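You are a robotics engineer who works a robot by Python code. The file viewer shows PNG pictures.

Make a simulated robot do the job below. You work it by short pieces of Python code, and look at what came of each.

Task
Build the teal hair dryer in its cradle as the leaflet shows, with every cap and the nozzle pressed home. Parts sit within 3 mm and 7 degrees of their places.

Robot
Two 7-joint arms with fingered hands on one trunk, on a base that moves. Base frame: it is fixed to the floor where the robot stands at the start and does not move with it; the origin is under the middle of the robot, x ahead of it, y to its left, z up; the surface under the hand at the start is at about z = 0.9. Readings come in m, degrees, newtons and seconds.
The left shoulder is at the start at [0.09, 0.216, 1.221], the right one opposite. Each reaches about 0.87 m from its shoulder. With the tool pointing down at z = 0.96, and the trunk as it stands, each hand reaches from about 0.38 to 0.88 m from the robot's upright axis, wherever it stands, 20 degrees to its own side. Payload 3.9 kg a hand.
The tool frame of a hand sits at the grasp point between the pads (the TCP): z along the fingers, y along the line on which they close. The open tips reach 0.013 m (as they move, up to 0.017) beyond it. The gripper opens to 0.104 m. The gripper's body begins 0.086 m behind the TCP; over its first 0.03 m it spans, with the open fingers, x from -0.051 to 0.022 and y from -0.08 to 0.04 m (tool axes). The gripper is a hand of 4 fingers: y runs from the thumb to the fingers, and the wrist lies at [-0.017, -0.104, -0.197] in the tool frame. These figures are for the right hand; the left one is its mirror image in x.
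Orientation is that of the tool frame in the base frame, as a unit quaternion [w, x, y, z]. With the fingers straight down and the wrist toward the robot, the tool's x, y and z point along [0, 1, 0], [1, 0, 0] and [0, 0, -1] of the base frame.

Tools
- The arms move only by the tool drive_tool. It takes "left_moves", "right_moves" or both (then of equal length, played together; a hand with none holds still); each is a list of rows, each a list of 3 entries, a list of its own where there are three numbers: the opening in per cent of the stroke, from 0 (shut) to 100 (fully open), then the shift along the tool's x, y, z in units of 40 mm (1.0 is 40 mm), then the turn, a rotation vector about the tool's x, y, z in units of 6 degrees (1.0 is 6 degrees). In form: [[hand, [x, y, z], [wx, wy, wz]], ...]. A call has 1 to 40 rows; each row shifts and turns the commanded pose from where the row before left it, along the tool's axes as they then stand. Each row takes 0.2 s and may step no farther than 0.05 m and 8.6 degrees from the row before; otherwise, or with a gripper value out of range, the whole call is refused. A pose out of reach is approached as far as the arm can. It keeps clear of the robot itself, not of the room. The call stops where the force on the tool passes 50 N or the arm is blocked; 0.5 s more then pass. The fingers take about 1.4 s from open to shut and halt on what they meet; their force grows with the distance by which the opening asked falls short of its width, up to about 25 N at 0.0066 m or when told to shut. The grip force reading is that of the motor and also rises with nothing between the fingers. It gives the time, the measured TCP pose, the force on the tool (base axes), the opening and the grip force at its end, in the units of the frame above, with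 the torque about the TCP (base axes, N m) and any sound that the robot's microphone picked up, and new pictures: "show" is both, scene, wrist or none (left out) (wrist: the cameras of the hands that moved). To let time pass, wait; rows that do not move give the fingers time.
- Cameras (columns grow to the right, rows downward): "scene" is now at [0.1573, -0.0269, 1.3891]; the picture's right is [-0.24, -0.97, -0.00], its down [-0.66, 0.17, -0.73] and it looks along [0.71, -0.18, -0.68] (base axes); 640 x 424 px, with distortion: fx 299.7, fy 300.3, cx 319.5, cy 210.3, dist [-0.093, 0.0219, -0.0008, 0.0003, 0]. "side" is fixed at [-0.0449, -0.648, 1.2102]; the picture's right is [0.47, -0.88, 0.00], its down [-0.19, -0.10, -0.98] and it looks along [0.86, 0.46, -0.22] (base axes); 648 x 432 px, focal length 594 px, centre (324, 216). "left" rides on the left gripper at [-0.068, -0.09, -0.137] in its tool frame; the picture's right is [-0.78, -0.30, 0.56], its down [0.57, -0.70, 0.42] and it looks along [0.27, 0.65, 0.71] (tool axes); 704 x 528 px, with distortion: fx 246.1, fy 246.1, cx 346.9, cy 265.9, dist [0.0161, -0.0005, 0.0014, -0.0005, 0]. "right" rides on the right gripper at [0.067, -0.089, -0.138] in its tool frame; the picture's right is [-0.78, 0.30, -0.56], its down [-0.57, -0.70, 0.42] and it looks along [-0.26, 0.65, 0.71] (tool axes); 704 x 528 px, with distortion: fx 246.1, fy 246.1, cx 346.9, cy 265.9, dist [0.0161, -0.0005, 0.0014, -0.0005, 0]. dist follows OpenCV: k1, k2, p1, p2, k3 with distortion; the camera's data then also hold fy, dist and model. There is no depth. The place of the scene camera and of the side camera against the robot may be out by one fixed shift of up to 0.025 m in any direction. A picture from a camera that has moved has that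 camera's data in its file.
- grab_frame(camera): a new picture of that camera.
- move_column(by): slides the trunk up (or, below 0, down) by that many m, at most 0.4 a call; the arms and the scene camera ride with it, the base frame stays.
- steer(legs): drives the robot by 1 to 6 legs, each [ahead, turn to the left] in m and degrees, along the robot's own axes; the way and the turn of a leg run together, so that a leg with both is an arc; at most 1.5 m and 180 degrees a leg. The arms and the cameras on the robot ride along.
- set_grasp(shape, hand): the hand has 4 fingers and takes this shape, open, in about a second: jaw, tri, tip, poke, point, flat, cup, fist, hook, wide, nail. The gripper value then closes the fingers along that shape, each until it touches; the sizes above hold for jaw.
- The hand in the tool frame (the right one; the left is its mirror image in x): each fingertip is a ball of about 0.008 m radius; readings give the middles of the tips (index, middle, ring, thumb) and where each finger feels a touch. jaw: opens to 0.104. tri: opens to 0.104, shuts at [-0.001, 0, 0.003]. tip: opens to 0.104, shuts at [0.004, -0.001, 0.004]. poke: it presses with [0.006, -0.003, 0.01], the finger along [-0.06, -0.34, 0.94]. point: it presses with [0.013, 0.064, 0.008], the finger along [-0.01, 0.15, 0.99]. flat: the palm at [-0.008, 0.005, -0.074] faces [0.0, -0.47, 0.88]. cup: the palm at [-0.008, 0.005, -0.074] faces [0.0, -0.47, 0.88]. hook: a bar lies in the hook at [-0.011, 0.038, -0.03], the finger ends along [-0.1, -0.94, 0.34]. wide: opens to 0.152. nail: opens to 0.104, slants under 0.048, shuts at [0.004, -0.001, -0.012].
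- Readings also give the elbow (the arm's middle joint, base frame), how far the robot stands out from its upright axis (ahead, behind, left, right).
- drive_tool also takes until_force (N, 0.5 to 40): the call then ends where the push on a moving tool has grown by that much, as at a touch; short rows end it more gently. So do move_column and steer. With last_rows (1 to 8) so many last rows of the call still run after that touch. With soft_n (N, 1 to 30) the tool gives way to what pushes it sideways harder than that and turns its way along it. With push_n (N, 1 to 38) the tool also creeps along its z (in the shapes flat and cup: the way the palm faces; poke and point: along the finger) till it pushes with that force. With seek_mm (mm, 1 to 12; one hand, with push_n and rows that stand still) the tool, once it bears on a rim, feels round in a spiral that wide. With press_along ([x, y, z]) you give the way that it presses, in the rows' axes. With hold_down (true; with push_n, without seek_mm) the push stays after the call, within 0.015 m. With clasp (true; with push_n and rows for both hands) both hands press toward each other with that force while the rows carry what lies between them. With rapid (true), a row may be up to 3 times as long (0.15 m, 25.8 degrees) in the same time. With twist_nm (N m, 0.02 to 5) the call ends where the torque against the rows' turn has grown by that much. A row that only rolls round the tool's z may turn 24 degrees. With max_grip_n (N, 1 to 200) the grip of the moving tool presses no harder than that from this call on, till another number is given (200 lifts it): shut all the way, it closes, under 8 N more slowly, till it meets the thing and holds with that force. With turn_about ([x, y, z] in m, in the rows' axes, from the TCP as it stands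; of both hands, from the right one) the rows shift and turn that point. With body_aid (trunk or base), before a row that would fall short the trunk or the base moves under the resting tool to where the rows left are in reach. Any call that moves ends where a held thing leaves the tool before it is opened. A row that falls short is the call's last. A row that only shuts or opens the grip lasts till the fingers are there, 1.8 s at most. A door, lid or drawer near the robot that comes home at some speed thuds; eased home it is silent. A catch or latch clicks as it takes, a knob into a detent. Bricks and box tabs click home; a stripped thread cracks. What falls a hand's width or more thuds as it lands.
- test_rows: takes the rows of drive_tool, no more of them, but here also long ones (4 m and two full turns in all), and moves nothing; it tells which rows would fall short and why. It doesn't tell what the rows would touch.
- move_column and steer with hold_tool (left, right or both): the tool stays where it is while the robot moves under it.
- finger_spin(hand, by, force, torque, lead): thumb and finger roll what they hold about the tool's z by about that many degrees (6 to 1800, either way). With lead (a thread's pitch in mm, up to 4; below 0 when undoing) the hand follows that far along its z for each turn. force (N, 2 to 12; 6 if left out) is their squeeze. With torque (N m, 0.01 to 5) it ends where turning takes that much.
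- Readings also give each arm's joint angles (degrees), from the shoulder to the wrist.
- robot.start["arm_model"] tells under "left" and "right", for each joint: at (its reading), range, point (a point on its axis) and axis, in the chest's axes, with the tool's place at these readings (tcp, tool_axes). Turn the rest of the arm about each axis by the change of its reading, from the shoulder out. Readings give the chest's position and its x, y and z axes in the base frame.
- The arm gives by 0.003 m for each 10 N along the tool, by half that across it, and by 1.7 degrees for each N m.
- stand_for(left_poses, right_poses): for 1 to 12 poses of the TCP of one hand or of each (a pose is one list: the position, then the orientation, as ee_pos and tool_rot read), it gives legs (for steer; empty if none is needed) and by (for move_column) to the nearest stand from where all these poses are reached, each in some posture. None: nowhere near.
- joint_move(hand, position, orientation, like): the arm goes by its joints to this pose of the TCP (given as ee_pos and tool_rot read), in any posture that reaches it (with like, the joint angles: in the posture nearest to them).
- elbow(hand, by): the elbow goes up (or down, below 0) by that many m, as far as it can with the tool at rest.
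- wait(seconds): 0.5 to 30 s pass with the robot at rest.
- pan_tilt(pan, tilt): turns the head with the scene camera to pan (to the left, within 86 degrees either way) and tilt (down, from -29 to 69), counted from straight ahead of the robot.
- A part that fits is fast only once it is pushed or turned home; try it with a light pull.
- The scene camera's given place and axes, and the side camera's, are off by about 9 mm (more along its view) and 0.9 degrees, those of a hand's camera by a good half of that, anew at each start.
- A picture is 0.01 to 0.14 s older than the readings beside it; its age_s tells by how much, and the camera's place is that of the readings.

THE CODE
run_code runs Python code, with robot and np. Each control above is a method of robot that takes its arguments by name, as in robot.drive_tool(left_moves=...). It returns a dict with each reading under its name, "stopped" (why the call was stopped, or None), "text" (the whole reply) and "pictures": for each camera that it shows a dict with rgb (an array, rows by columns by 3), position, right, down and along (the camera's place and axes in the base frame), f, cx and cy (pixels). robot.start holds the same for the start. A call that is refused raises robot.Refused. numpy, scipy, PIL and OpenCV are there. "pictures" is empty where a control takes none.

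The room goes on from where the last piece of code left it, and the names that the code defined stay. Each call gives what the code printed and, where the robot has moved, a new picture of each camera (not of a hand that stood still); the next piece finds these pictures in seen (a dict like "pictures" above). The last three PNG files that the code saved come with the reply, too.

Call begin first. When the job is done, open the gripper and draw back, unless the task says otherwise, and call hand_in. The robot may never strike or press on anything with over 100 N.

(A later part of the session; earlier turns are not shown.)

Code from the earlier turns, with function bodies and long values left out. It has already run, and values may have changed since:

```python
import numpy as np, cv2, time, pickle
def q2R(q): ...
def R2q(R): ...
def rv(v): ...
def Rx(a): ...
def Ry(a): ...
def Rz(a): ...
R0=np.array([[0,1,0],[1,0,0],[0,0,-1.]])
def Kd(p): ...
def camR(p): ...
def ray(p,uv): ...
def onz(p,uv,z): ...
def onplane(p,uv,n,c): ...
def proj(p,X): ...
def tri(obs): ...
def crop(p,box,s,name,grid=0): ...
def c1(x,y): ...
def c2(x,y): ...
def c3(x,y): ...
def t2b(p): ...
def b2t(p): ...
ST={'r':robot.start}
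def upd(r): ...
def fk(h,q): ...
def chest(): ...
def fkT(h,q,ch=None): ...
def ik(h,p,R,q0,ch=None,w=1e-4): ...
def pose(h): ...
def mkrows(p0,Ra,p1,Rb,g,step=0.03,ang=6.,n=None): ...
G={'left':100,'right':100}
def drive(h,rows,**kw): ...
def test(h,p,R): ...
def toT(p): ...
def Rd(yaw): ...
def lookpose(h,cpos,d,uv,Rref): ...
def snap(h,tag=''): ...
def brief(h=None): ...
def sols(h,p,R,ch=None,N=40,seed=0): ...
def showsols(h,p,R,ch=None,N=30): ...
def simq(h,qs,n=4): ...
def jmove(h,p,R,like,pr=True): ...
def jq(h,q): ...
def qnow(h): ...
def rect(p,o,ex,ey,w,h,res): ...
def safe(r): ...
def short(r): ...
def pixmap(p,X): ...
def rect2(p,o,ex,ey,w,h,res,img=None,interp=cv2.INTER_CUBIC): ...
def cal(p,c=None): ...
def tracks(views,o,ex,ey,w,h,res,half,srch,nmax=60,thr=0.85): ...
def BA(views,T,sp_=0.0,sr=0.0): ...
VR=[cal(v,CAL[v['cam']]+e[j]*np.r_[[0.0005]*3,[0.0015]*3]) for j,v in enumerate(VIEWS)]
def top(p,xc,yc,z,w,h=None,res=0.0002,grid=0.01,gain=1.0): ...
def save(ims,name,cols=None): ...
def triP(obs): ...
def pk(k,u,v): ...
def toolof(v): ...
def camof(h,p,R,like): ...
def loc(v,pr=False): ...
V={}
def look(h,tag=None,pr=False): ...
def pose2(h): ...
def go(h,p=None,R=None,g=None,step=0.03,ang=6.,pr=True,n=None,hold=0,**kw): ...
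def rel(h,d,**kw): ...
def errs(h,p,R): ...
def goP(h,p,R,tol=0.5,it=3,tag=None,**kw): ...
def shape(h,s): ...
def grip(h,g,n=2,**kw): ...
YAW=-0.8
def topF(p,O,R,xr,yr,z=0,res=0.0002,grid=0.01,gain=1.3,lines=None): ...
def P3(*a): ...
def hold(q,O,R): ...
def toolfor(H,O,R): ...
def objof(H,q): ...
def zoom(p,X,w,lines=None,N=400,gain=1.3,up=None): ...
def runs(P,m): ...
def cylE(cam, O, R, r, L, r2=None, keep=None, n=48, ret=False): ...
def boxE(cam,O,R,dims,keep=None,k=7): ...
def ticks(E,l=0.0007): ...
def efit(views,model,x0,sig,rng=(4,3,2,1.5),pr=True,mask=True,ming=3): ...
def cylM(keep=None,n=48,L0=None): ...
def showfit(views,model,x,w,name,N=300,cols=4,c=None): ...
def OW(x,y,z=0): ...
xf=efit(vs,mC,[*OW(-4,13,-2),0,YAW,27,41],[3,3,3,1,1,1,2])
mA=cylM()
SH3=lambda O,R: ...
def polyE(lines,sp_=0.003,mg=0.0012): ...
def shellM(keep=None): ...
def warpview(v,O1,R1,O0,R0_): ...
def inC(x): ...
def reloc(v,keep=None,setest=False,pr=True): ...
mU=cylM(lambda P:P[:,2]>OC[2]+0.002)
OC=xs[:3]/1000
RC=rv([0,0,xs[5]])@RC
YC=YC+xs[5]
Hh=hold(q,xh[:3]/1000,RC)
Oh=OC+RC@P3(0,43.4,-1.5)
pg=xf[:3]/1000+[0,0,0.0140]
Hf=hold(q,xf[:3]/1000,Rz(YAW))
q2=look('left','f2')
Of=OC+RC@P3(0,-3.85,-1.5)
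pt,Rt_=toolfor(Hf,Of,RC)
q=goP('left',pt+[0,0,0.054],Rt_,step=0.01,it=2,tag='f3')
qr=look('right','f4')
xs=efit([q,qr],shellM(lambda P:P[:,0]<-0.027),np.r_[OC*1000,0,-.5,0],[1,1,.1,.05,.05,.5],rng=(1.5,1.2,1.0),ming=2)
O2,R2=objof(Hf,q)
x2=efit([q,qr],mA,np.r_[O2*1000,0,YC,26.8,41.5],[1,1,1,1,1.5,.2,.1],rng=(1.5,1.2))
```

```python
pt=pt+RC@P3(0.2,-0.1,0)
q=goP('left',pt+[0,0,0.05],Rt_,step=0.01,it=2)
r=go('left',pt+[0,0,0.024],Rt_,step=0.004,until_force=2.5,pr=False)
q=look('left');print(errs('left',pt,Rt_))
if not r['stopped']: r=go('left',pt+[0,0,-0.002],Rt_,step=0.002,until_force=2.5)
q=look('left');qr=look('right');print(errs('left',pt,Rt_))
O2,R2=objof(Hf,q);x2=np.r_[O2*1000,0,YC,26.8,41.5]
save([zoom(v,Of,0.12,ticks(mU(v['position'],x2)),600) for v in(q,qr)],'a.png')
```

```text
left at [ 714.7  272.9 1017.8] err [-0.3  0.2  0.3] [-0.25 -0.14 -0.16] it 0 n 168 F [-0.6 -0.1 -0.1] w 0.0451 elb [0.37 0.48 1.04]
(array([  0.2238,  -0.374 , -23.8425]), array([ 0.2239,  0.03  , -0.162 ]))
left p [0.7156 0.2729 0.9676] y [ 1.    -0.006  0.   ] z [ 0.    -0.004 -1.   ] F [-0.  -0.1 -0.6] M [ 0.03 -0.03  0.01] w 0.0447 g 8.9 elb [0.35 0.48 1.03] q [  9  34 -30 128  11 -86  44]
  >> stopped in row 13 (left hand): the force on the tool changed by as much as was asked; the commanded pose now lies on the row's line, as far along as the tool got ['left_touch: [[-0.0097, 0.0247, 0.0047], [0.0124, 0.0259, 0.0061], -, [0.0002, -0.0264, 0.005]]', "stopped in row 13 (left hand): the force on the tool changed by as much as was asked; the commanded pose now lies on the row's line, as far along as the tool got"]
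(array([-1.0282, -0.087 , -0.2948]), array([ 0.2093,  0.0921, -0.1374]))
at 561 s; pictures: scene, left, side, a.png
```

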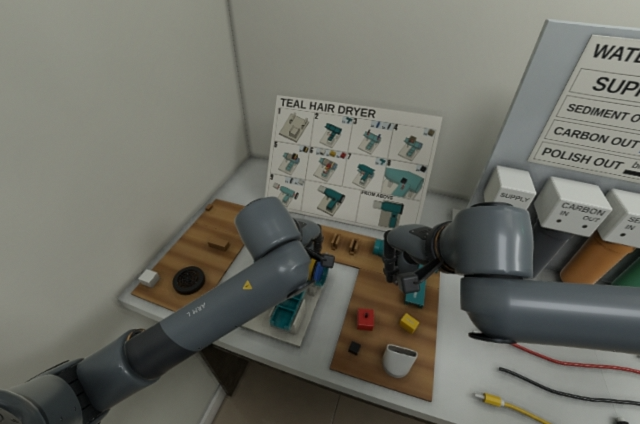

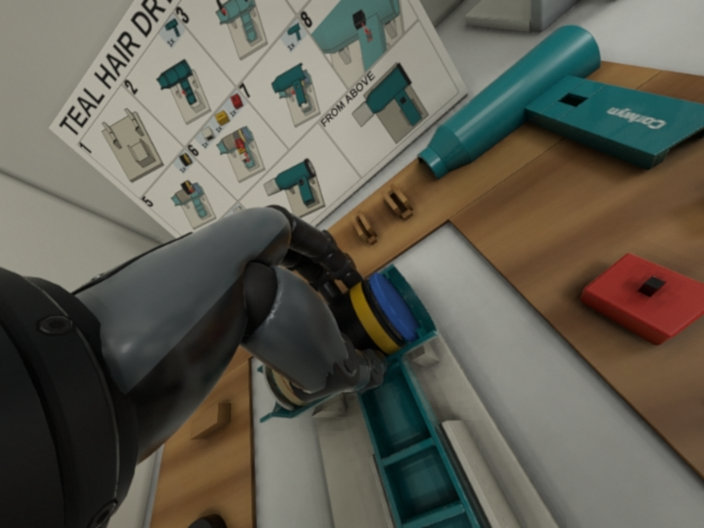

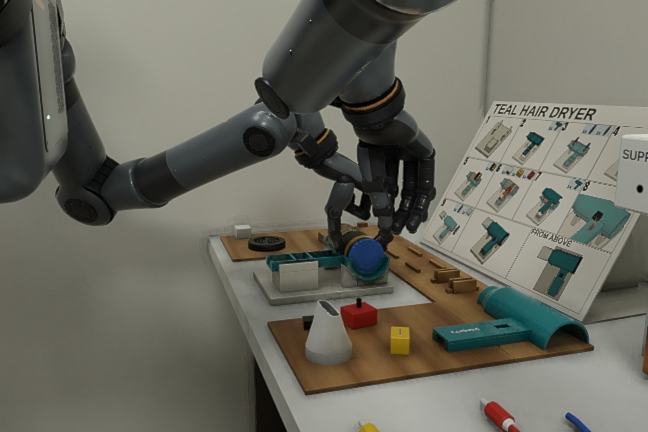

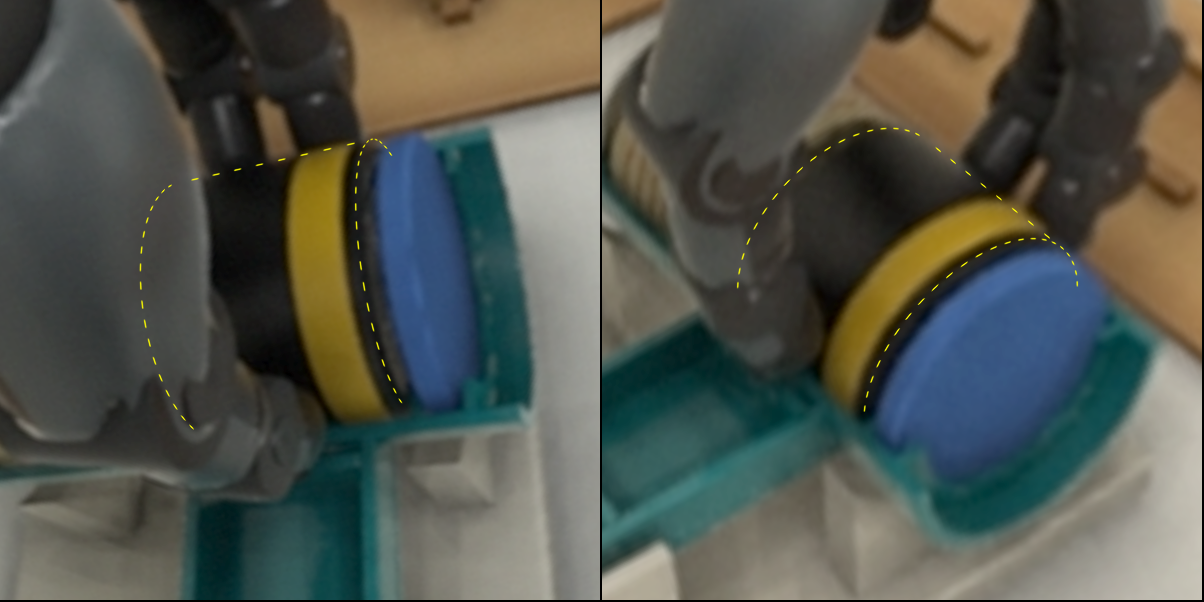

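```python
grip('left',68,n=3)
rel('left',P3(0,0,55),step=0.012,pr=False)
go('left',(0.76,0.36,1.02),Rd(0),g=30);V['i1']=look('left')
r=upd(robot.elbow(hand='left',by=-0.025));brief('left')
go('left',(0.72,0.52,1.0),Rd(45));V['w1']=look('left')
go('left',(0.66,0.55,0.98),Rd(45));V['w2']=look('left')
OWh=np.array([0.607,0.603,0.915]);OCap=np.array([0.625,0.53,0.915])
vs=[VR[13],VR[14],VR[22],V['w1'],V['w2']]
save([zoom(v,OWh,0.07,None,300) for v in vs]+[zoom(v,OCap,0.1,None,300,gain=2) for v in vs],'a.png',5)
save([topF(V['i1'],OC,RC,(-0.1,0.04),(-0.055,0.115),res=0.00025,grid=0)],'b.png')
```

```text
left p [0.7158 0.273  0.9675] y [ 1.    -0.015  0.001] z [ 0.001 -0.003 -1.   ] F [-0.3  0.6  0.7] M [-0.04  0.02  0.  ] w 0.0706 g 0.0 elb [0.35 0.48 1.04] q [  9  34 -30 128  11 -85  43]
  tips [[-11, 43, 4], [11, 43, 4], [30, -8, -54], [0, -43, 3]]
left p [0.7575 0.3573 1.0198] y [1.    0.    0.005] z [ 0.005  0.007 -1.   ] F [-0.6  0.   0.1] M [ 0.02  0.01 -0.02] w 0.0315 g 0.0 elb [0.37 0.5  1.06] q [ 13  38 -15 124  24 -87  33]
left p [0.7577 0.3568 1.02  ] y [1.    0.    0.003] z [ 0.003  0.001 -1.   ] F [-0.3  0.3 -0.1] M [-0.01 -0.02 -0.01] w 0.0315 g 0.0 elb [0.37 0.46 1.03] q [ 12  29 -11 123  19 -91  26]
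left p [0.7212 0.521  0.9977] y [ 0.705  0.71  -0.001] z [ 0.002 -0.004 -1.   ] F [-0.8  0.3 -0.9] M [-0.01  0.    0.04] w 0.0315 g 0.0 elb [0.33 0.46 1.02] q [  6  27   2 117   1 -97  48]
left p [0.6572 0.549  0.9813] y [0.706 0.709 0.003] z [ 0.     0.004 -1.   ] F [ 0.1 -0.2 -0.2] M [-0.01 -0.01 -0.03] w 0.0315 g 0.0 elb [0.27 0.46 1.02] q [ -7  26   7 126   2 -93  45]
at 577 s; pictures: scene, left, side, a.png, b.png
```

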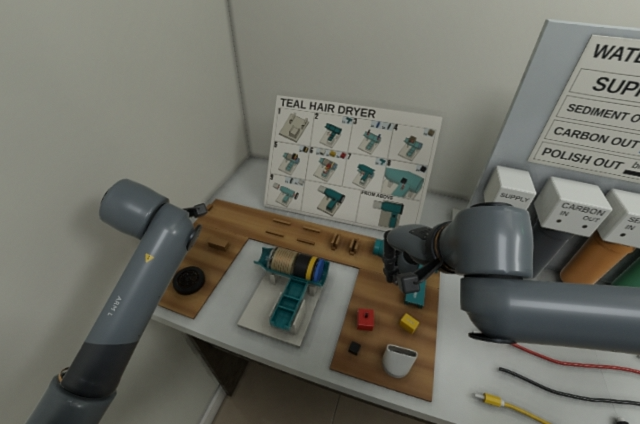

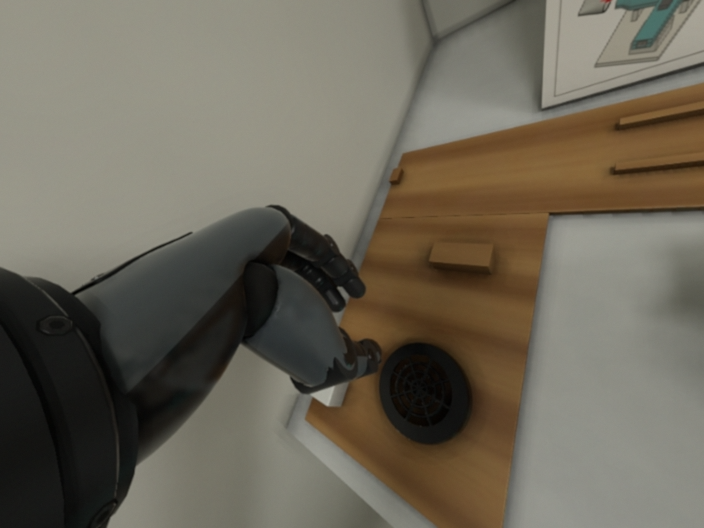

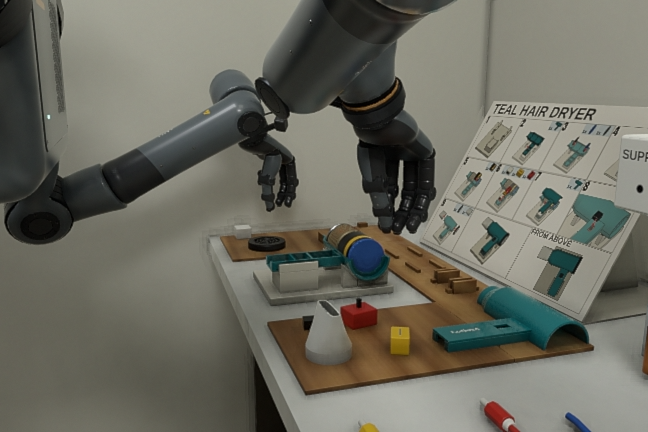

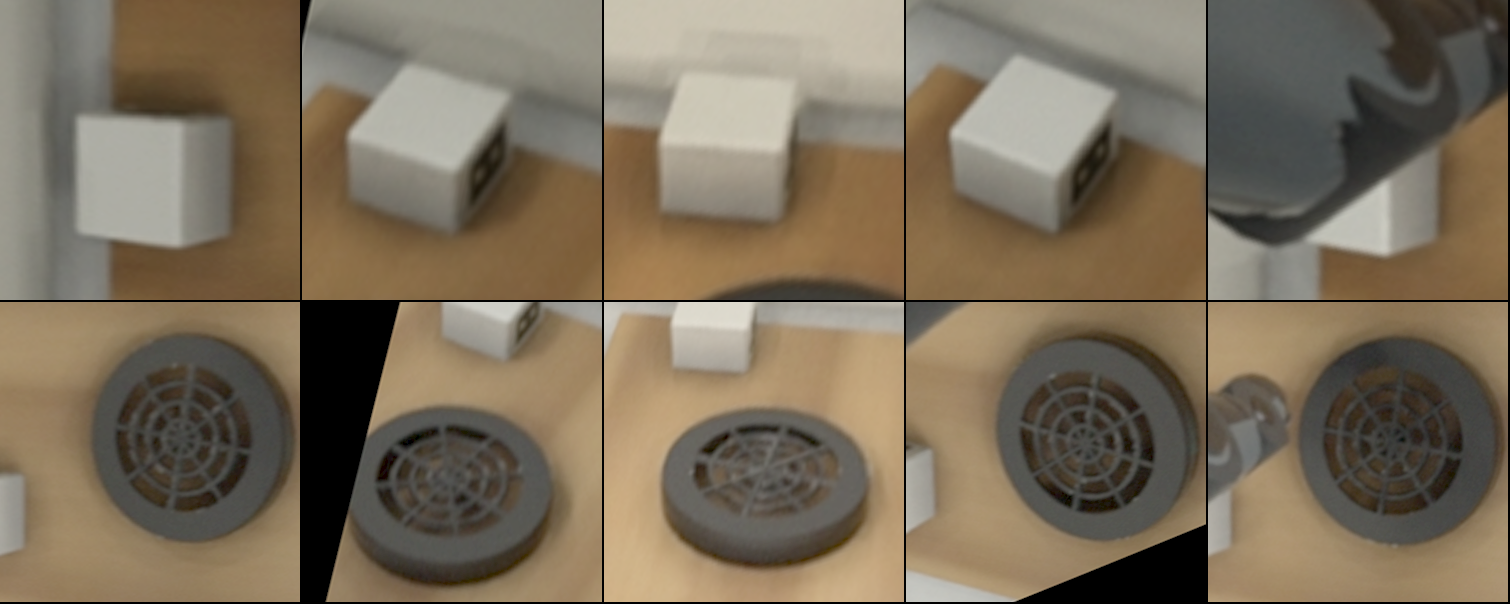

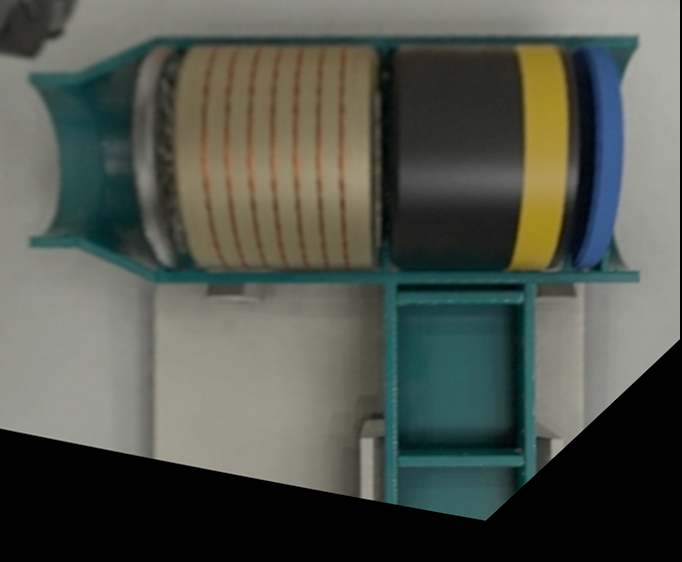

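```python
def boxM(keep=None):
    def m(cam,x): # x,y,z,yaw,lx,ly,lz
        return boxE(cam,x[:3]/1000,Rz(x[3]),x[4:7]/1000,keep)
    return m
mB=boxM()
vw=[VR[13],VR[14],VR[22],V['w1']]
xw=efit(vw,mB,[604,603,914,-5,28,29,18],[3,3,2,6,2,2,2],rng=(4,3,2,1.5,1.2))
vr=[VR[8],VR[16],VR[17],VR[18],VR[23],VR[24],VR[25],V['f4']]
for nm,c_ in [('red',(0.655,0.145,0.914)),('yel',(0.68,0.06,0.914)),('knob',(0.597,0.152,0.91))]: pass
save([top(VR[k],0.64,0.1,0.923,0.16,0.16,0.0003,0.01) for k in (24,25,8,18)],'a.png',2)
showfit(vw,mB,xw,0.06,'b.png')
```

```text
fit [600.82 603.31 914.11   1.62  27.72  30.08  18.93] n [63, 61, 62, 61] res 0.51
at 577 s; pictures: a.png, b.png
```

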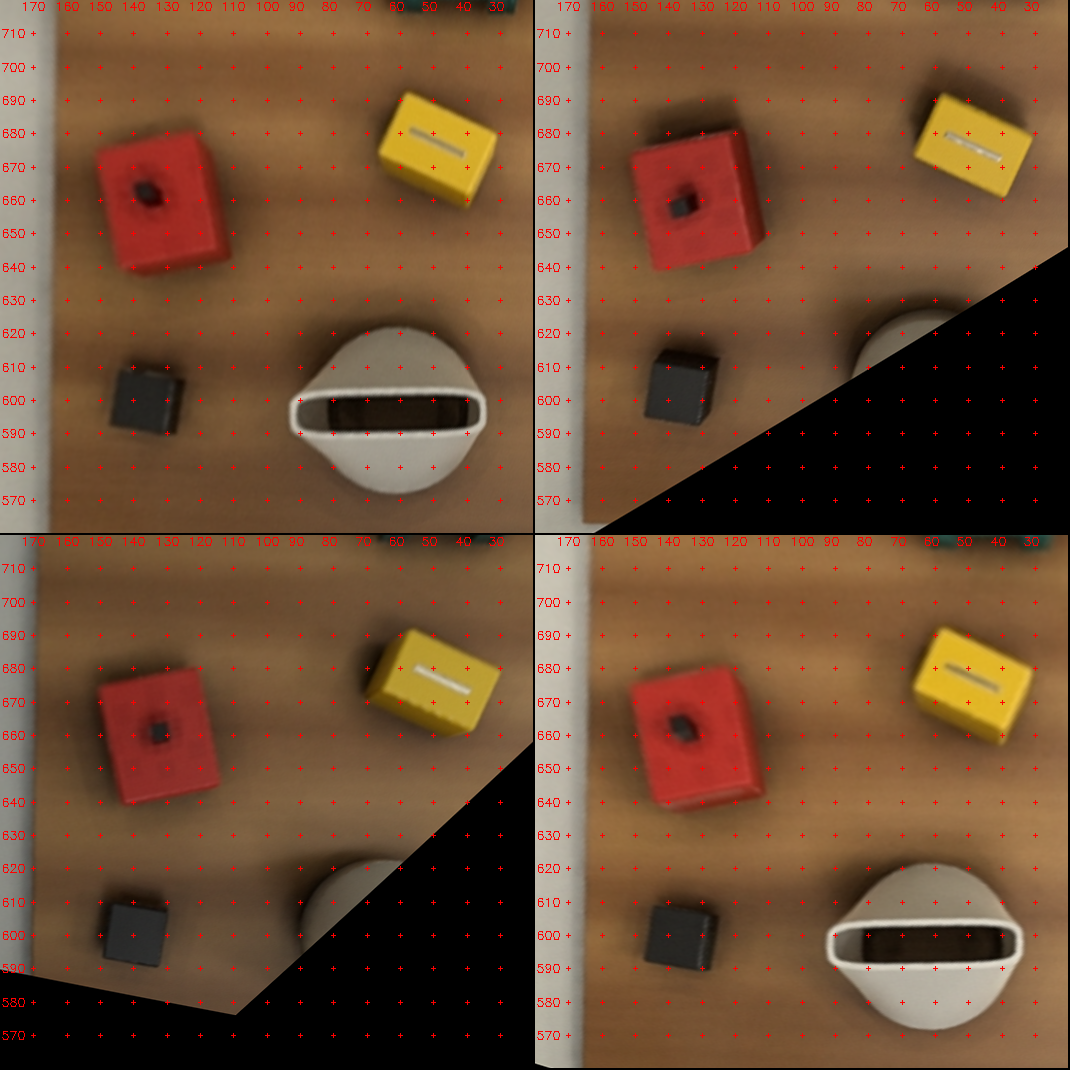

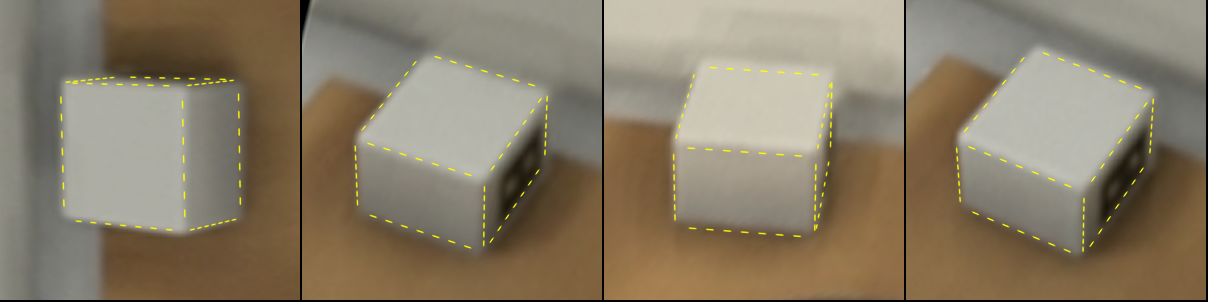

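```python
xw=efit(vw,mB,[601,603.3,914,7,28,30,18],[2,2,1,4,1,1,1],rng=(2,1.5,1.2))
xr=efit(vr,mB,[660,133,913.5,12,36,30,17],[2,2,1,4,1,1,2],rng=(3,2,1.5,1.2))
xy=efit(vr,mB,[676.5,48.5,914,-26,20,30,18],[2,2,1,4,1,1,2],rng=(3,2,1.5,1.2))
xk=efit(vr,mB,[600,138,910,-10,18,18,10],[2,2,1,4,1,1,2],rng=(3,2,1.5,1.2))
ims=[]
for x,vv in [(xw,vw+[V['w2']]),(xr,vr[:2]+vr[4:7]),(xy,vr[:2]+vr[4:7]),(xk,vr[:2]+vr[4:7])]:
    ims+=[zoom(v,x[:3]/1000,0.06,ticks(mB(v['position'],x)),300,gain=1.5) for v in vv]
save(ims,'a.png',5)
```

```text
fit [600.82 603.32 914.1    1.64  27.73  30.11  18.87] n [63, 61, 62, 61] res 0.52
fit [659.75 132.23 916.13  11.35  36.01  29.88  19.18] n [49, 61, 61, 60, 49, 57, 63, 63] res 0.31
fit [676.39  48.69 916.   -24.    19.96  30.12  19.5 ] n [60, 62, 49, 63, 0, 62, 63, 49] res 0.29
fit [599.56 139.56 910.81  -9.8   17.51  17.47  12.62] n [31, 55, 6, 47, 51, 60, 62, 62] res 0.39
at 577 s; pictures: a.png
```

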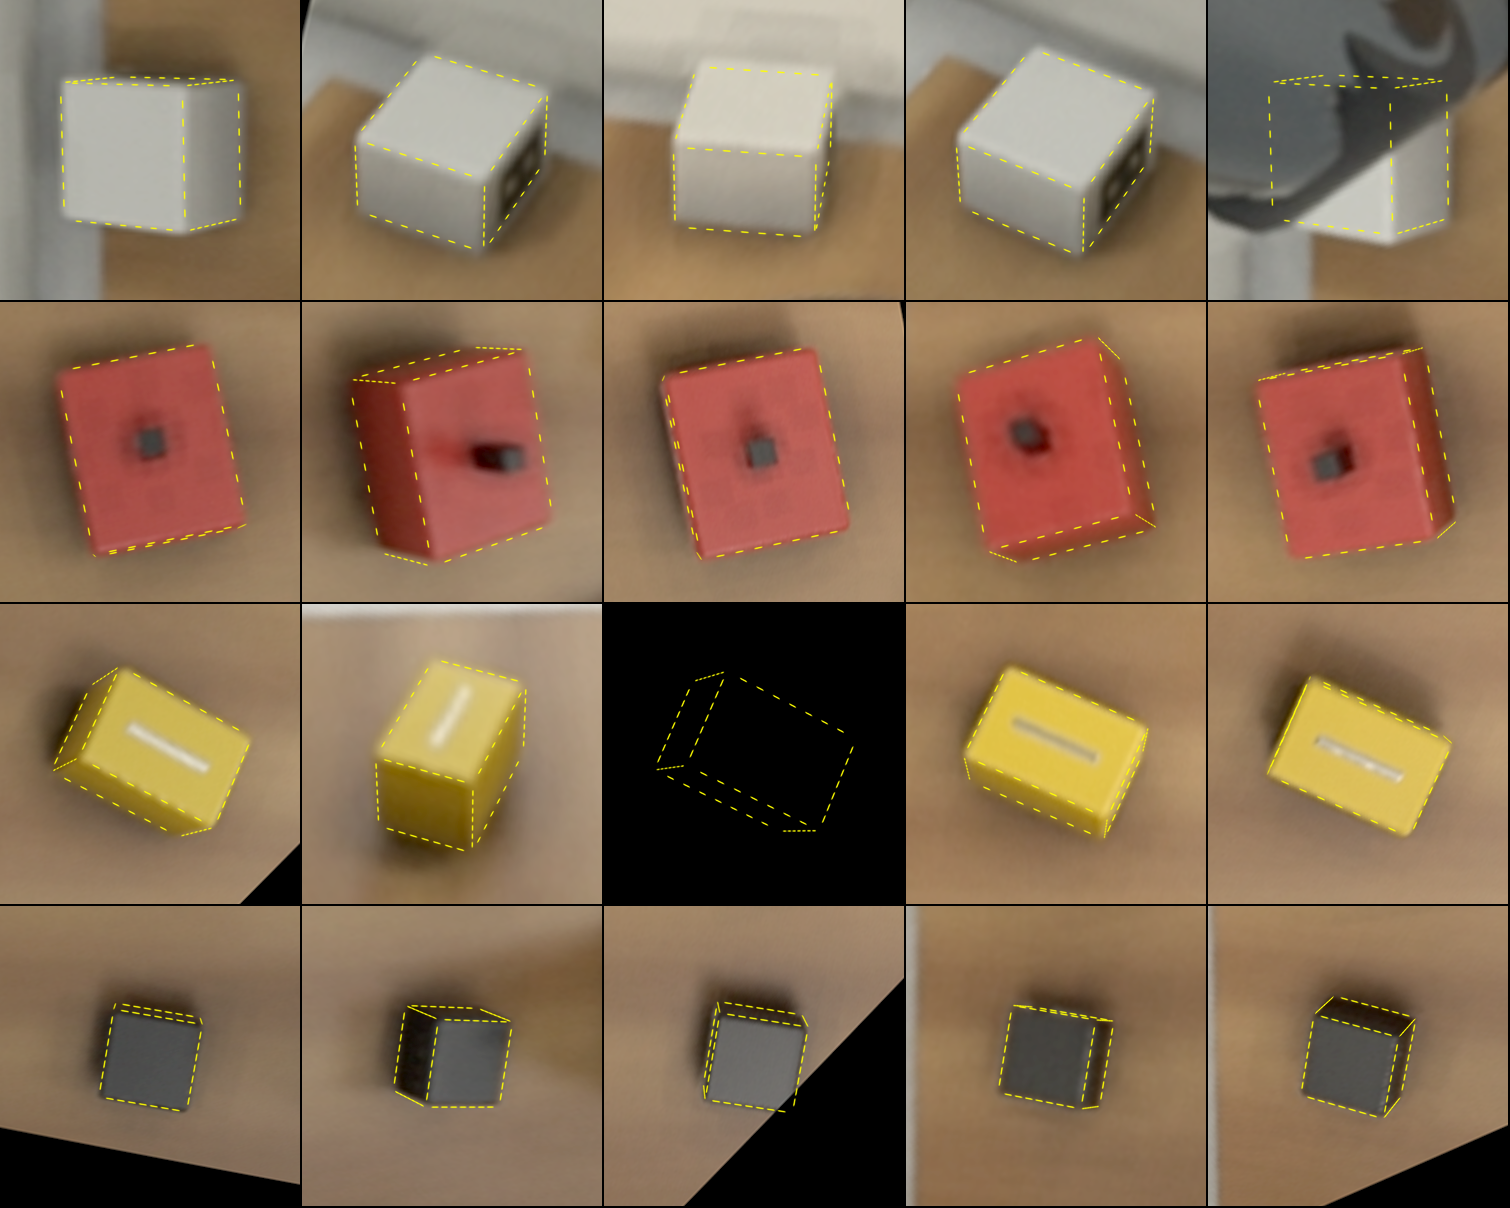

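```python
def leftext():
    r=ST['r'];return round(chest()[0][1]+r['stands out'][2]+0.014*(pose('left')[0][0]-0.21),3)
RL=Rz(2)@Rx(22)@R0;print(RL)
qq,e_=ik('left',np.array([0.601,0.6,0.922]),RL,qnow('left'));print(np.round(qq),e_,fkT('left',qq)[2][3])
go('left',(0.63,0.54,0.99),RL,g=44);print(leftext())
q=goP('left',(0.601,0.575,0.965),RL,it=1,step=0.012);print(leftext())
V['w3']=q
x2=efit([q],mB,xw,[1,1,.1,2,.1,.1,.1],rng=(2,1.5))
save([zoom(q,xw[:3]/1000,0.08,ticks(mB(q['position'],xw)),500)],'a.png')
```

```text
[[-0.0324  0.9994 -0.0131]
 [ 0.9266  0.0349  0.3744]
 [ 0.3746  0.     -0.9272]]
[-31.  40.  10. 127.  15. -61.   8.] 5.626789055682742e-05 [0.1526 0.5056 1.0786]
left p [0.6306 0.5408 0.9898] y [ 0.999  0.032 -0.001] z [-0.013  0.372 -0.928] F [ 0.6  0.2 -0.2] M [0.   0.03 0.01] w 0.0444 g 0.1 elb [0.2  0.52 1.06] q [-21  41   6 136  14 -78  12]
0.596
left at [602.5 576.6 965.1] err [-1.5 -1.6 -0.1] [ 0.26 -0.03  0.06] it 0 n 10 F [0.4 0.7 0.2] w 0.0444 elb [0.16 0.5  1.07]
0.607
fit [602.35 602.4  914.1   -1.36  27.74  30.1   18.88] n [38] res 0.1
at 584 s; pictures: scene, left, side, a.png
```

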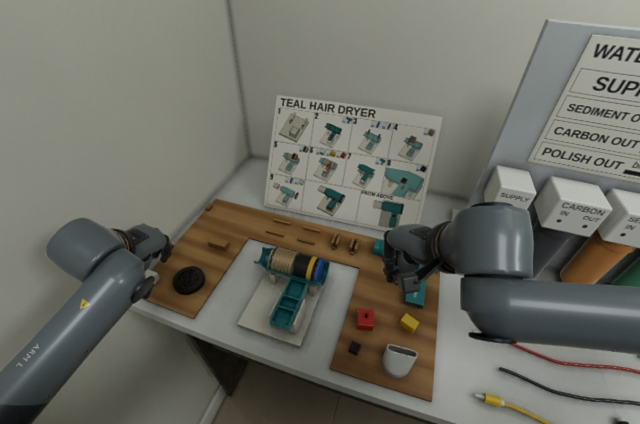

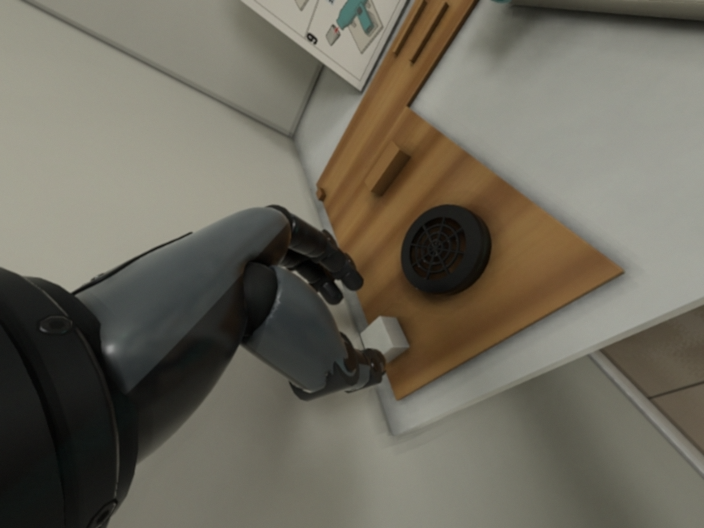

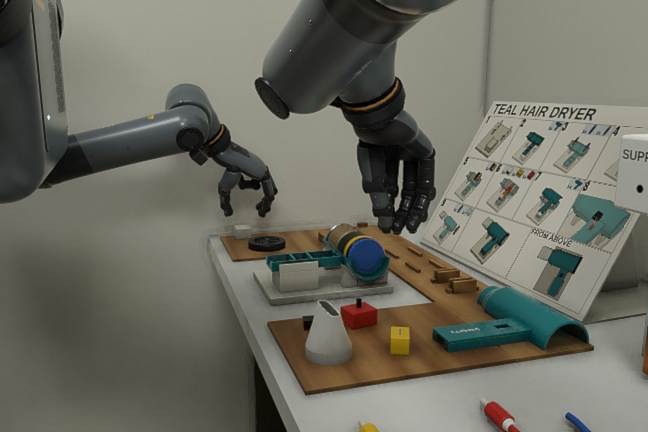

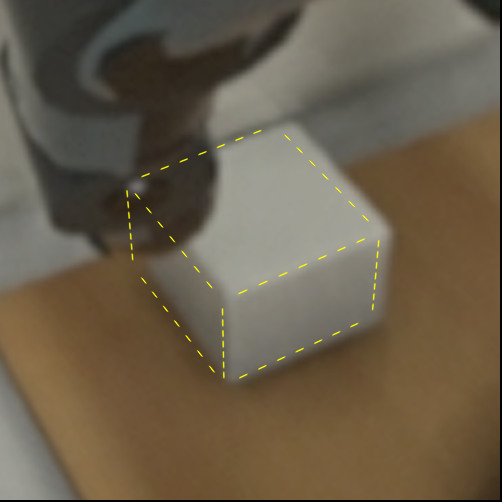

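```python
RL=Rz(0)@Rx(22)@R0
pg=np.array([0.602,0.6007,0.9228])
r=go('left',pg+[0,-0.004,0.022],RL,step=0.008,until_force=4,pr=False)
r=go('left',pg,RL,step=0.004,until_force=3);print(leftext())
q=look('left');print(errs('left',pg,RL))
if not r['stopped']:
    grip('left',33)
    grip('left',0,max_grip_n=7)
    q=look('left');Hw=hold(q,P3(601.5,603,915.5),Rz(0))
    rel('left',[0,-0.008,0.025],step=0.005)
q=look('left');O2,R2=objof(Hw,q)
save([zoom(q,O2,0.08,ticks(boxE(q['position'],O2,R2,P3(28,30,20))),500)],'a.png')
```

```text
left p [0.6019 0.6008 0.9227] y [ 1.    -0.006  0.   ] z [ 0.002  0.376 -0.927] F [ 0.4  0.4 -0.4] M [0.01 0.01 0.  ] w 0.0444 g 0.0 elb [0.15 0.5  1.07] q [-30  38  11 127  17 -61   3]
0.629
(array([-0.34  , -0.5045, -0.5016]), array([-0.182 ,  0.0393,  0.1925]))
left p [0.6018 0.6006 0.9227] y [ 1.    -0.006  0.   ] z [ 0.002  0.376 -0.927] F [-0.1 -0.2 -0.6] M [-0.01  0.01 -0.03] w 0.0348 g 0.0 elb [0.15 0.5  1.07] q [-30  38  11 127  17 -61   3]
  tips [[-8, 24, 4], [11, 24, 3], [30, -8, -54], [0, -25, 3]]
left p [0.6018 0.6007 0.9226] y [ 1.    -0.006  0.   ] z [ 0.002  0.376 -0.927] F [-0.4  0.2 -0.3] M [0.01 0.03 0.02] w 0.0263 g 7.0 elb [0.15 0.5  1.07] q [-30  38  11 127  17 -61   3]
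  >> None ['left_touch: [[-0.0092, 0.014, 0.0038], [0.0109, 0.013, 0.0039], -, [-0.0008, -0.0149, 0.0016]]']
  tips [[-9, 20, 4], [11, 19, 4], [31, -7, -60], [0, -22, 3]]
left p [0.6009 0.5912 0.9488] y [ 1.    -0.006  0.   ] z [ 0.002  0.376 -0.927] F [ 0.2  0.2 -0.6] M [ 0.01 -0.01  0.01] w 0.0263 g 6.9 elb [0.15 0.5  1.07] q [-30  39  12 131  18 -65   4]
  >> None ['left_touch: [[-0.0091, 0.0142, 0.0051], [0.0112, 0.0136, 0.004], -, [-0.0004, -0.0151, 0.001]]']
at 598 s; pictures: scene, left, side, a.png
```

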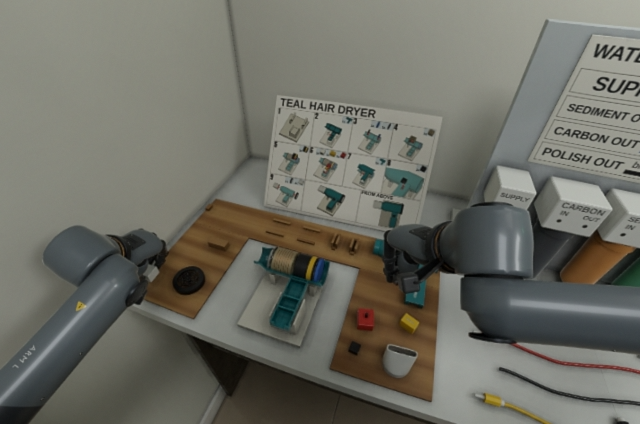

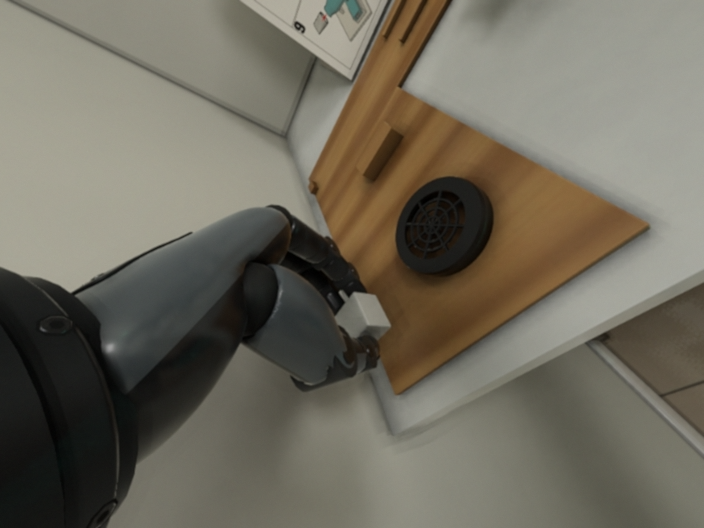

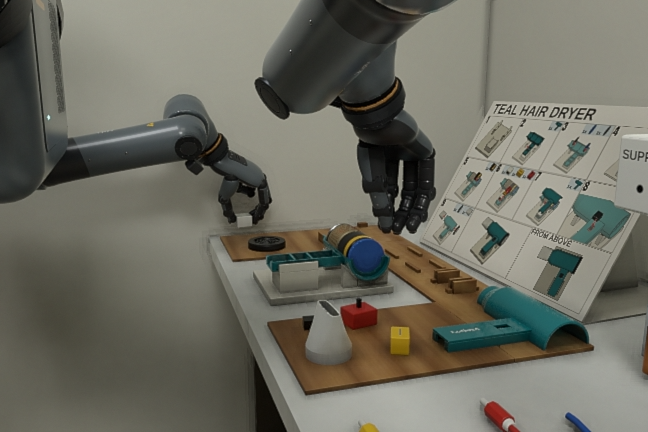

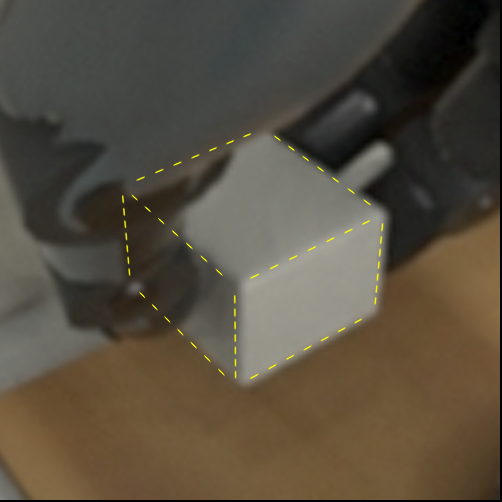

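```python
go('right',(0.72,0.0,1.06),Rd(60))
r=upd(robot.elbow(hand='right',by=-0.13));brief('right')
go('right',(0.70,-0.07,1.06),Rd(60))
go('left',(0.66,0.52,1.04),RL,step=0.02,pr=False)
Ow=np.array([0.752,0.125,0.9155]);pt,Rt_=toolfor(Hw,Ow,Rz(-90))
go('left',(0.76,0.33,1.06),Rz(-30)@RL,step=0.02)
r=go('left',pt+[0,0,0.10],Rt_,step=0.02)
if not short(r):
    go('left',pt+[0,0,0.015],Rt_,step=0.012,pr=False)
    r=go('left',pt+[0,0,-0.004],Rt_,step=0.002,until_force=2.5)
    print(errs('left',pt,Rt_))
```

```text
right p [0.7205 0.0009 1.0598] y [0.504 0.864 0.   ] z [-0.002  0.002 -1.   ] F [ 0.1  0.1 -0.2] M [-0.01 -0.01 -0.01] w 0.0 g 25.0 elb [ 0.46 -0.35  1.35] q [ 83  82 -88 129  89 -36   7]
  >> None ['left_touch: [[-0.0088, 0.014, 0.0044], [0.0114, 0.0127, 0.0042], -, [0.0, -0.0155, 0.0015]]']
right p [0.7207 0.0007 1.0598] y [ 0.506  0.863 -0.001] z [-0.004  0.002 -1.   ] F [-0.5  0.2  0.4] M [ 0.02 -0.02  0.  ] w 0.0 g 24.9 elb [ 0.45 -0.36  1.22] q [ 42  69 -42 128  78 -60   4]
  >> None ['left_touch: [[-0.0087, 0.0134, 0.0047], [0.0113, 0.013, 0.0046], -, [-0.0001, -0.0161, 0.003]]']
right p [ 0.6989 -0.0702  1.0617] y [0.497 0.868 0.001] z [ 0.002  0.    -1.   ] F [-0.4  0.4 -0.5] M [-0.01 -0.01  0.  ] w 0.0 g 24.9 elb [ 0.39 -0.39  1.26] q [ 32  84 -32 131  91 -54  -8]
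  >> None ['left_touch: [[-0.0094, 0.0127, 0.0041], [0.0109, 0.0119, 0.0042], -, [-0.0003, -0.0156, 0.0032]]']
left p [0.7609 0.3311 1.0594] y [ 0.872 -0.49   0.003] z [ 0.185  0.324 -0.928] F [-0.1  0.2  0.2] M [-0.01 -0.04  0.  ] w 0.0253 g 7.3 elb [0.39 0.51 1.08] q [ 19  44 -21 128  26 -86   8]
  >> None ['left_touch: [[-0.0082, 0.0135, 0.0038], [0.0116, 0.0132, 0.004], -, [0.0002, -0.0149, 0.0029]]']
left p [0.747  0.1248 1.0259] y [-0.006 -1.     0.003] z [ 0.382 -0.005 -0.924] F [-0.1 -0.1 -0.2] M [ 0.    0.   -0.02] w 0.0228 g 6.7 elb [0.46 0.47 1.09] q [ 34  37 -37 120  57 -71 -36]
  >> None ['left_touch: [[-0.0078, 0.0139, 0.0051], [0.0113, 0.0141, 0.0046], -, [0.0002, -0.0154, 0.0029]]']
left p [0.7498 0.1231 0.9234] y [-0.004 -1.     0.006] z [ 0.377 -0.007 -0.926] F [-0.9  0.9 -0.1] M [0.01 0.01 0.  ] w 0.024 g 7.3 elb [0.43 0.47 1.07] q [ 28  35 -44 111  51 -60 -43]
  >> stopped in row 9 (left hand): the force on the tool changed by as much as was asked; the commanded pose now lies on the row's line, as far along as the tool got ['left_touch: [[-0.0085, 0.0132, 0.0041], [0.0111, 0.0127, 0.0041], -, [0.001, -0.0155, 0.0023]]', "stopped in row 9 (left hand): the force on the tool changed by as much as was asked; the commanded pose now lies on the row's line, as far along as the tool got"]
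(array([ 0.388 ,  1.1511, -0.209 ]), array([ 0.2908, -0.0645,  0.0455]))
at 619 s; pictures: scene, right, left, side
```

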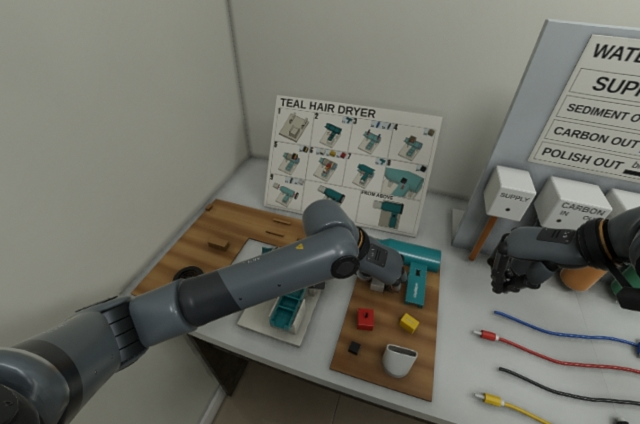

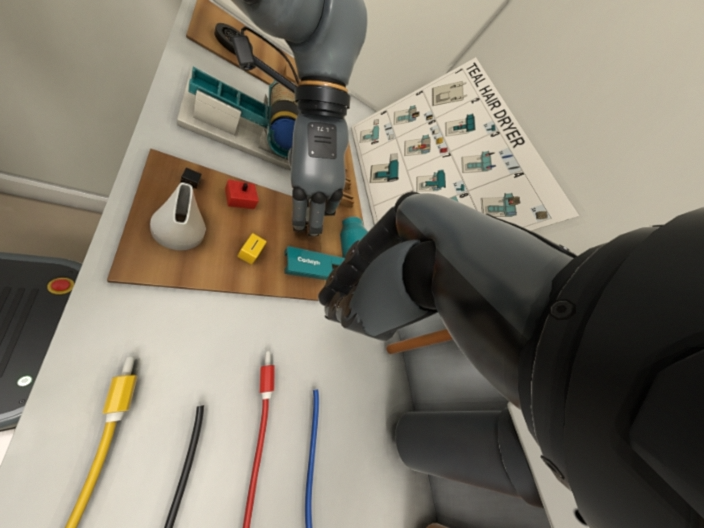

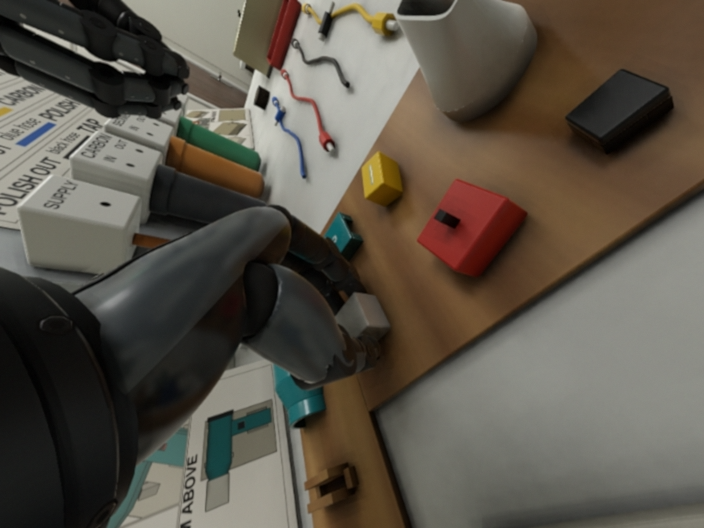

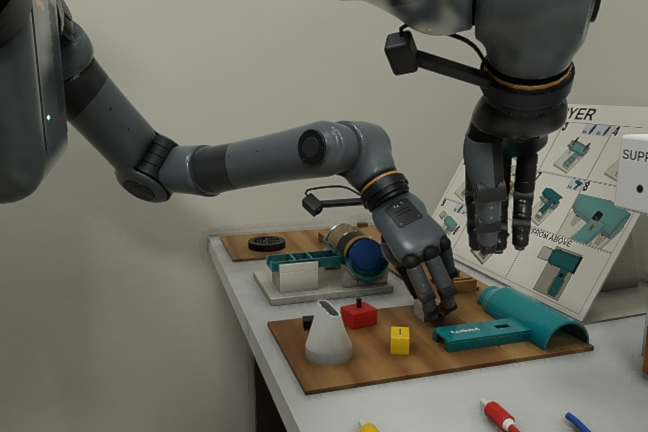

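```python
grip('left',42,n=3)
rel('left',P3(-15,0,45),step=0.012,pr=False)
go('left',(0.75,0.135,0.99),Rd(-45));V['w4']=look('left')
q=goP('left',(0.752,0.125,0.965),Rd(0),it=1,tag='w5');qr=look('right','w6')
vv=[V['w4'],q,qr]
xw=efit(vv,mB,[752,124,915.5,-90,28,30,20],[2,2,.3,3,.3,.3,.3],rng=(3,2,1.5,1.2))
showfit(vv,mB,xw,0.06,'a.png',N=400,cols=3)
```

```text
left p [0.75   0.1232 0.9231] y [-0.006 -1.     0.005] z [ 0.376 -0.007 -0.926] F [-0.2 -0.3 -0.3] M [-0.01  0.    0.01] w 0.0434 g 0.1 elb [0.43 0.47 1.07] q [ 28  35 -44 111  51 -60 -43]
  tips [[-8, 29, 4], [11, 30, 4], [30, -7, -54], [-1, -30, 3]]
left p [0.7528 0.1339 0.9905] y [ 0.713 -0.702  0.   ] z [ 0.003  0.003 -1.   ] F [-0.1  0.7 -1. ] M [-0.   -0.03  0.  ] w 0.0436 g 0.2 elb [0.44 0.43 1.05] q [ 28  27 -35 115  36 -79  10]
left at [750.6 125.3 965.6] err [ 1.4 -0.3 -0.6] [0.41 0.21 0.14] it 0 n 147 F [-0.6  0.4  0.6] w 0.0436 elb [0.42 0.37 1.03]
fit [752.39 122.99 917.26 -89.95  28.08  30.49  18.41] n [61, 36, 61] res 0.28
at 633 s; pictures: scene, left, side, a.png
```

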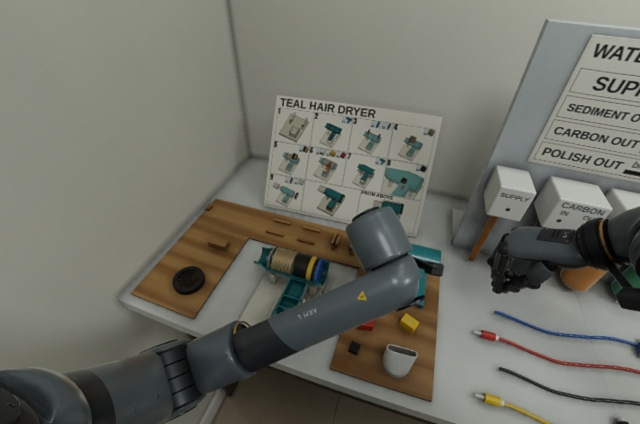

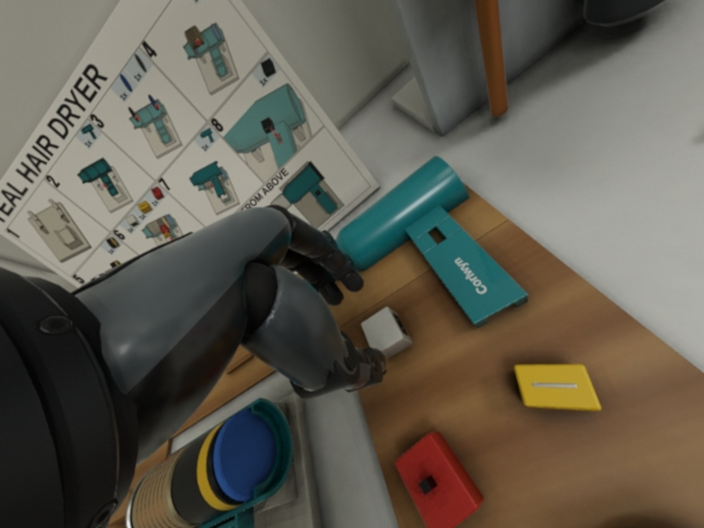

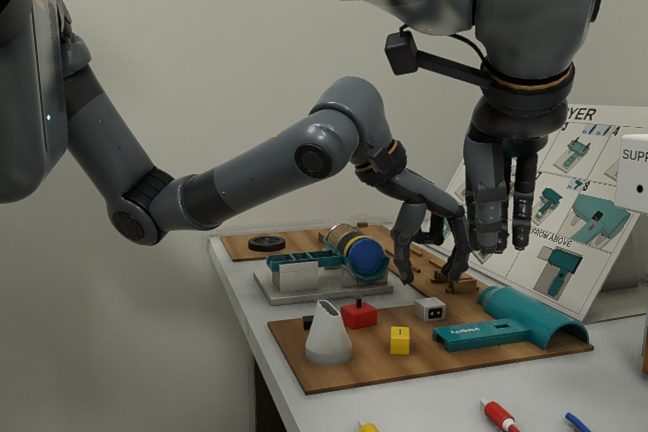

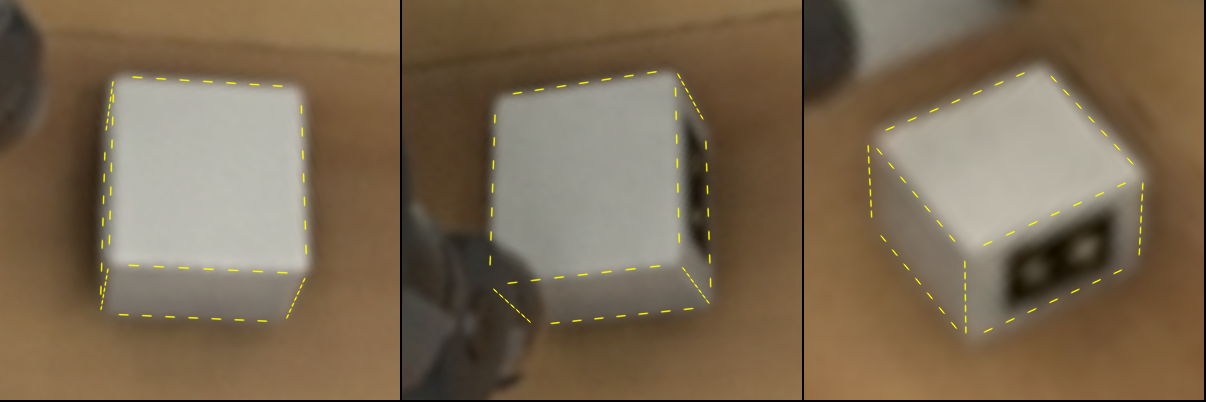

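```python
def pickblock(x,yawH,gopen,gnear,dz=0.0097,lift=0.05,tag=None):
    R_=Rd(yawH);pg=x[:3]/1000+[0,0,dz]-R_[:,0]*0.001+R_[:,1]*0.0008
    if G['left']!=gopen: grip('left',gopen)
    goP('left',pg+[0,0,0.025],R_,it=1,step=0.015)
    r=go('left',pg,R_,step=0.005,until_force=3,pr=False)
    if r['stopped']: brief('left');return None
    q=goP('left',pg,R_,it=2)
    G['left']=gnear;drive('left',[[gnear,[0,0,0],[0,0,0]]]*2)
    grip('left',0,max_grip_n=7)
    q=look('left');H_=hold(q,x[:3]/1000,Rz(x[3]))
    rel('left',[0,0,lift],step=0.006)
    return H_
xw[2]=916.4;xw[6]=20
Hw=pickblock(xw,0,44,35,lift=0.03)
q=look('left');qr=look('right');O2,R2=objof(Hw,q)
def boxM6(dims,R_,keep=None):
    return lambda cam,x: boxE(cam,x[:3]/1000,rv(x[3:6])@R_,np.array(dims)/1000,keep)
m6=boxM6((28,30,20),R2);x2=efit([q,qr],m6,np.r_[O2*1000,0,0,0],[1,1,1,2,2,3],rng=(2,1.5,1.2));print(x2[:3]-O2*1000)
showfit([q,qr],m6,x2,0.07,'a.png',N=500,cols=2)
```

```text
left p [0.7506 0.1245 0.9664] y [ 1.    -0.003  0.003] z [ 0.003 -0.008 -1.   ] F [ 0.6 -0.2 -0.6] M [ 0.02 -0.02 -0.01] w 0.0452 g 0.0 elb [0.42 0.37 1.02] q [ 24  15 -44 109  -1 -91  51]
  tips [[-11, 30, 5], [11, 31, 4], [30, -7, -54], [1, -32, 3]]
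left at [753.  122.8 949.3] err [ 0.2 -0.9  1.8] [-0.15 -0.01 -0.29] it 0 n 144 F [ 0.2 -0.5  0.7] w 0.0452 elb [0.42 0.37 1.02]
left at [752.9 122.5 926.6] err [ 0.3 -0.5 -0.5] [ 0.48 -0.32 -0.3 ] it 1 n 129 F [-0.3  0.3 -0.3] w 0.0452 elb [0.41 0.37 1.02]
left p [0.7526 0.1217 0.9246] y [ 1.     0.005 -0.005] z [-0.005 -0.007 -1.   ] F [0.2 0.3 0.1] M [-0.01  0.01  0.  ] w 0.0257 g 6.9 elb [0.41 0.37 1.02] q [ 22  14 -45 105  -2 -85  53]
  >> None ['left_touch: [[-0.0076, 0.0128, 0.0037], [0.0112, 0.0144, 0.0036], -, [0.0007, -0.0162, 0.0032]]']
  tips [[-10, 20, 4], [11, 20, 4], [30, -8, -61], [0, -23, 2]]
left p [0.7528 0.1232 0.9567] y [ 1.     0.005 -0.005] z [-0.005 -0.007 -1.   ] F [-0.3  0.   0. ] M [ 0.02 -0.02 -0.01] w 0.0239 g 7.0 elb [0.42 0.37 1.02] q [ 24  14 -44 108  -1 -90  52]
  >> None ['left_touch: [[-0.0097, 0.0135, 0.0041], [0.0108, 0.0137, 0.0041], -, [-0.0001, -0.0174, 0.0037]]']
fit [753.39 124.25 945.52   1.92   0.94  -1.66] n [10, 48] res 0.2
[ 0.9763  0.7196 -1.0679]
at 655 s; pictures: scene, left, side, a.png
```

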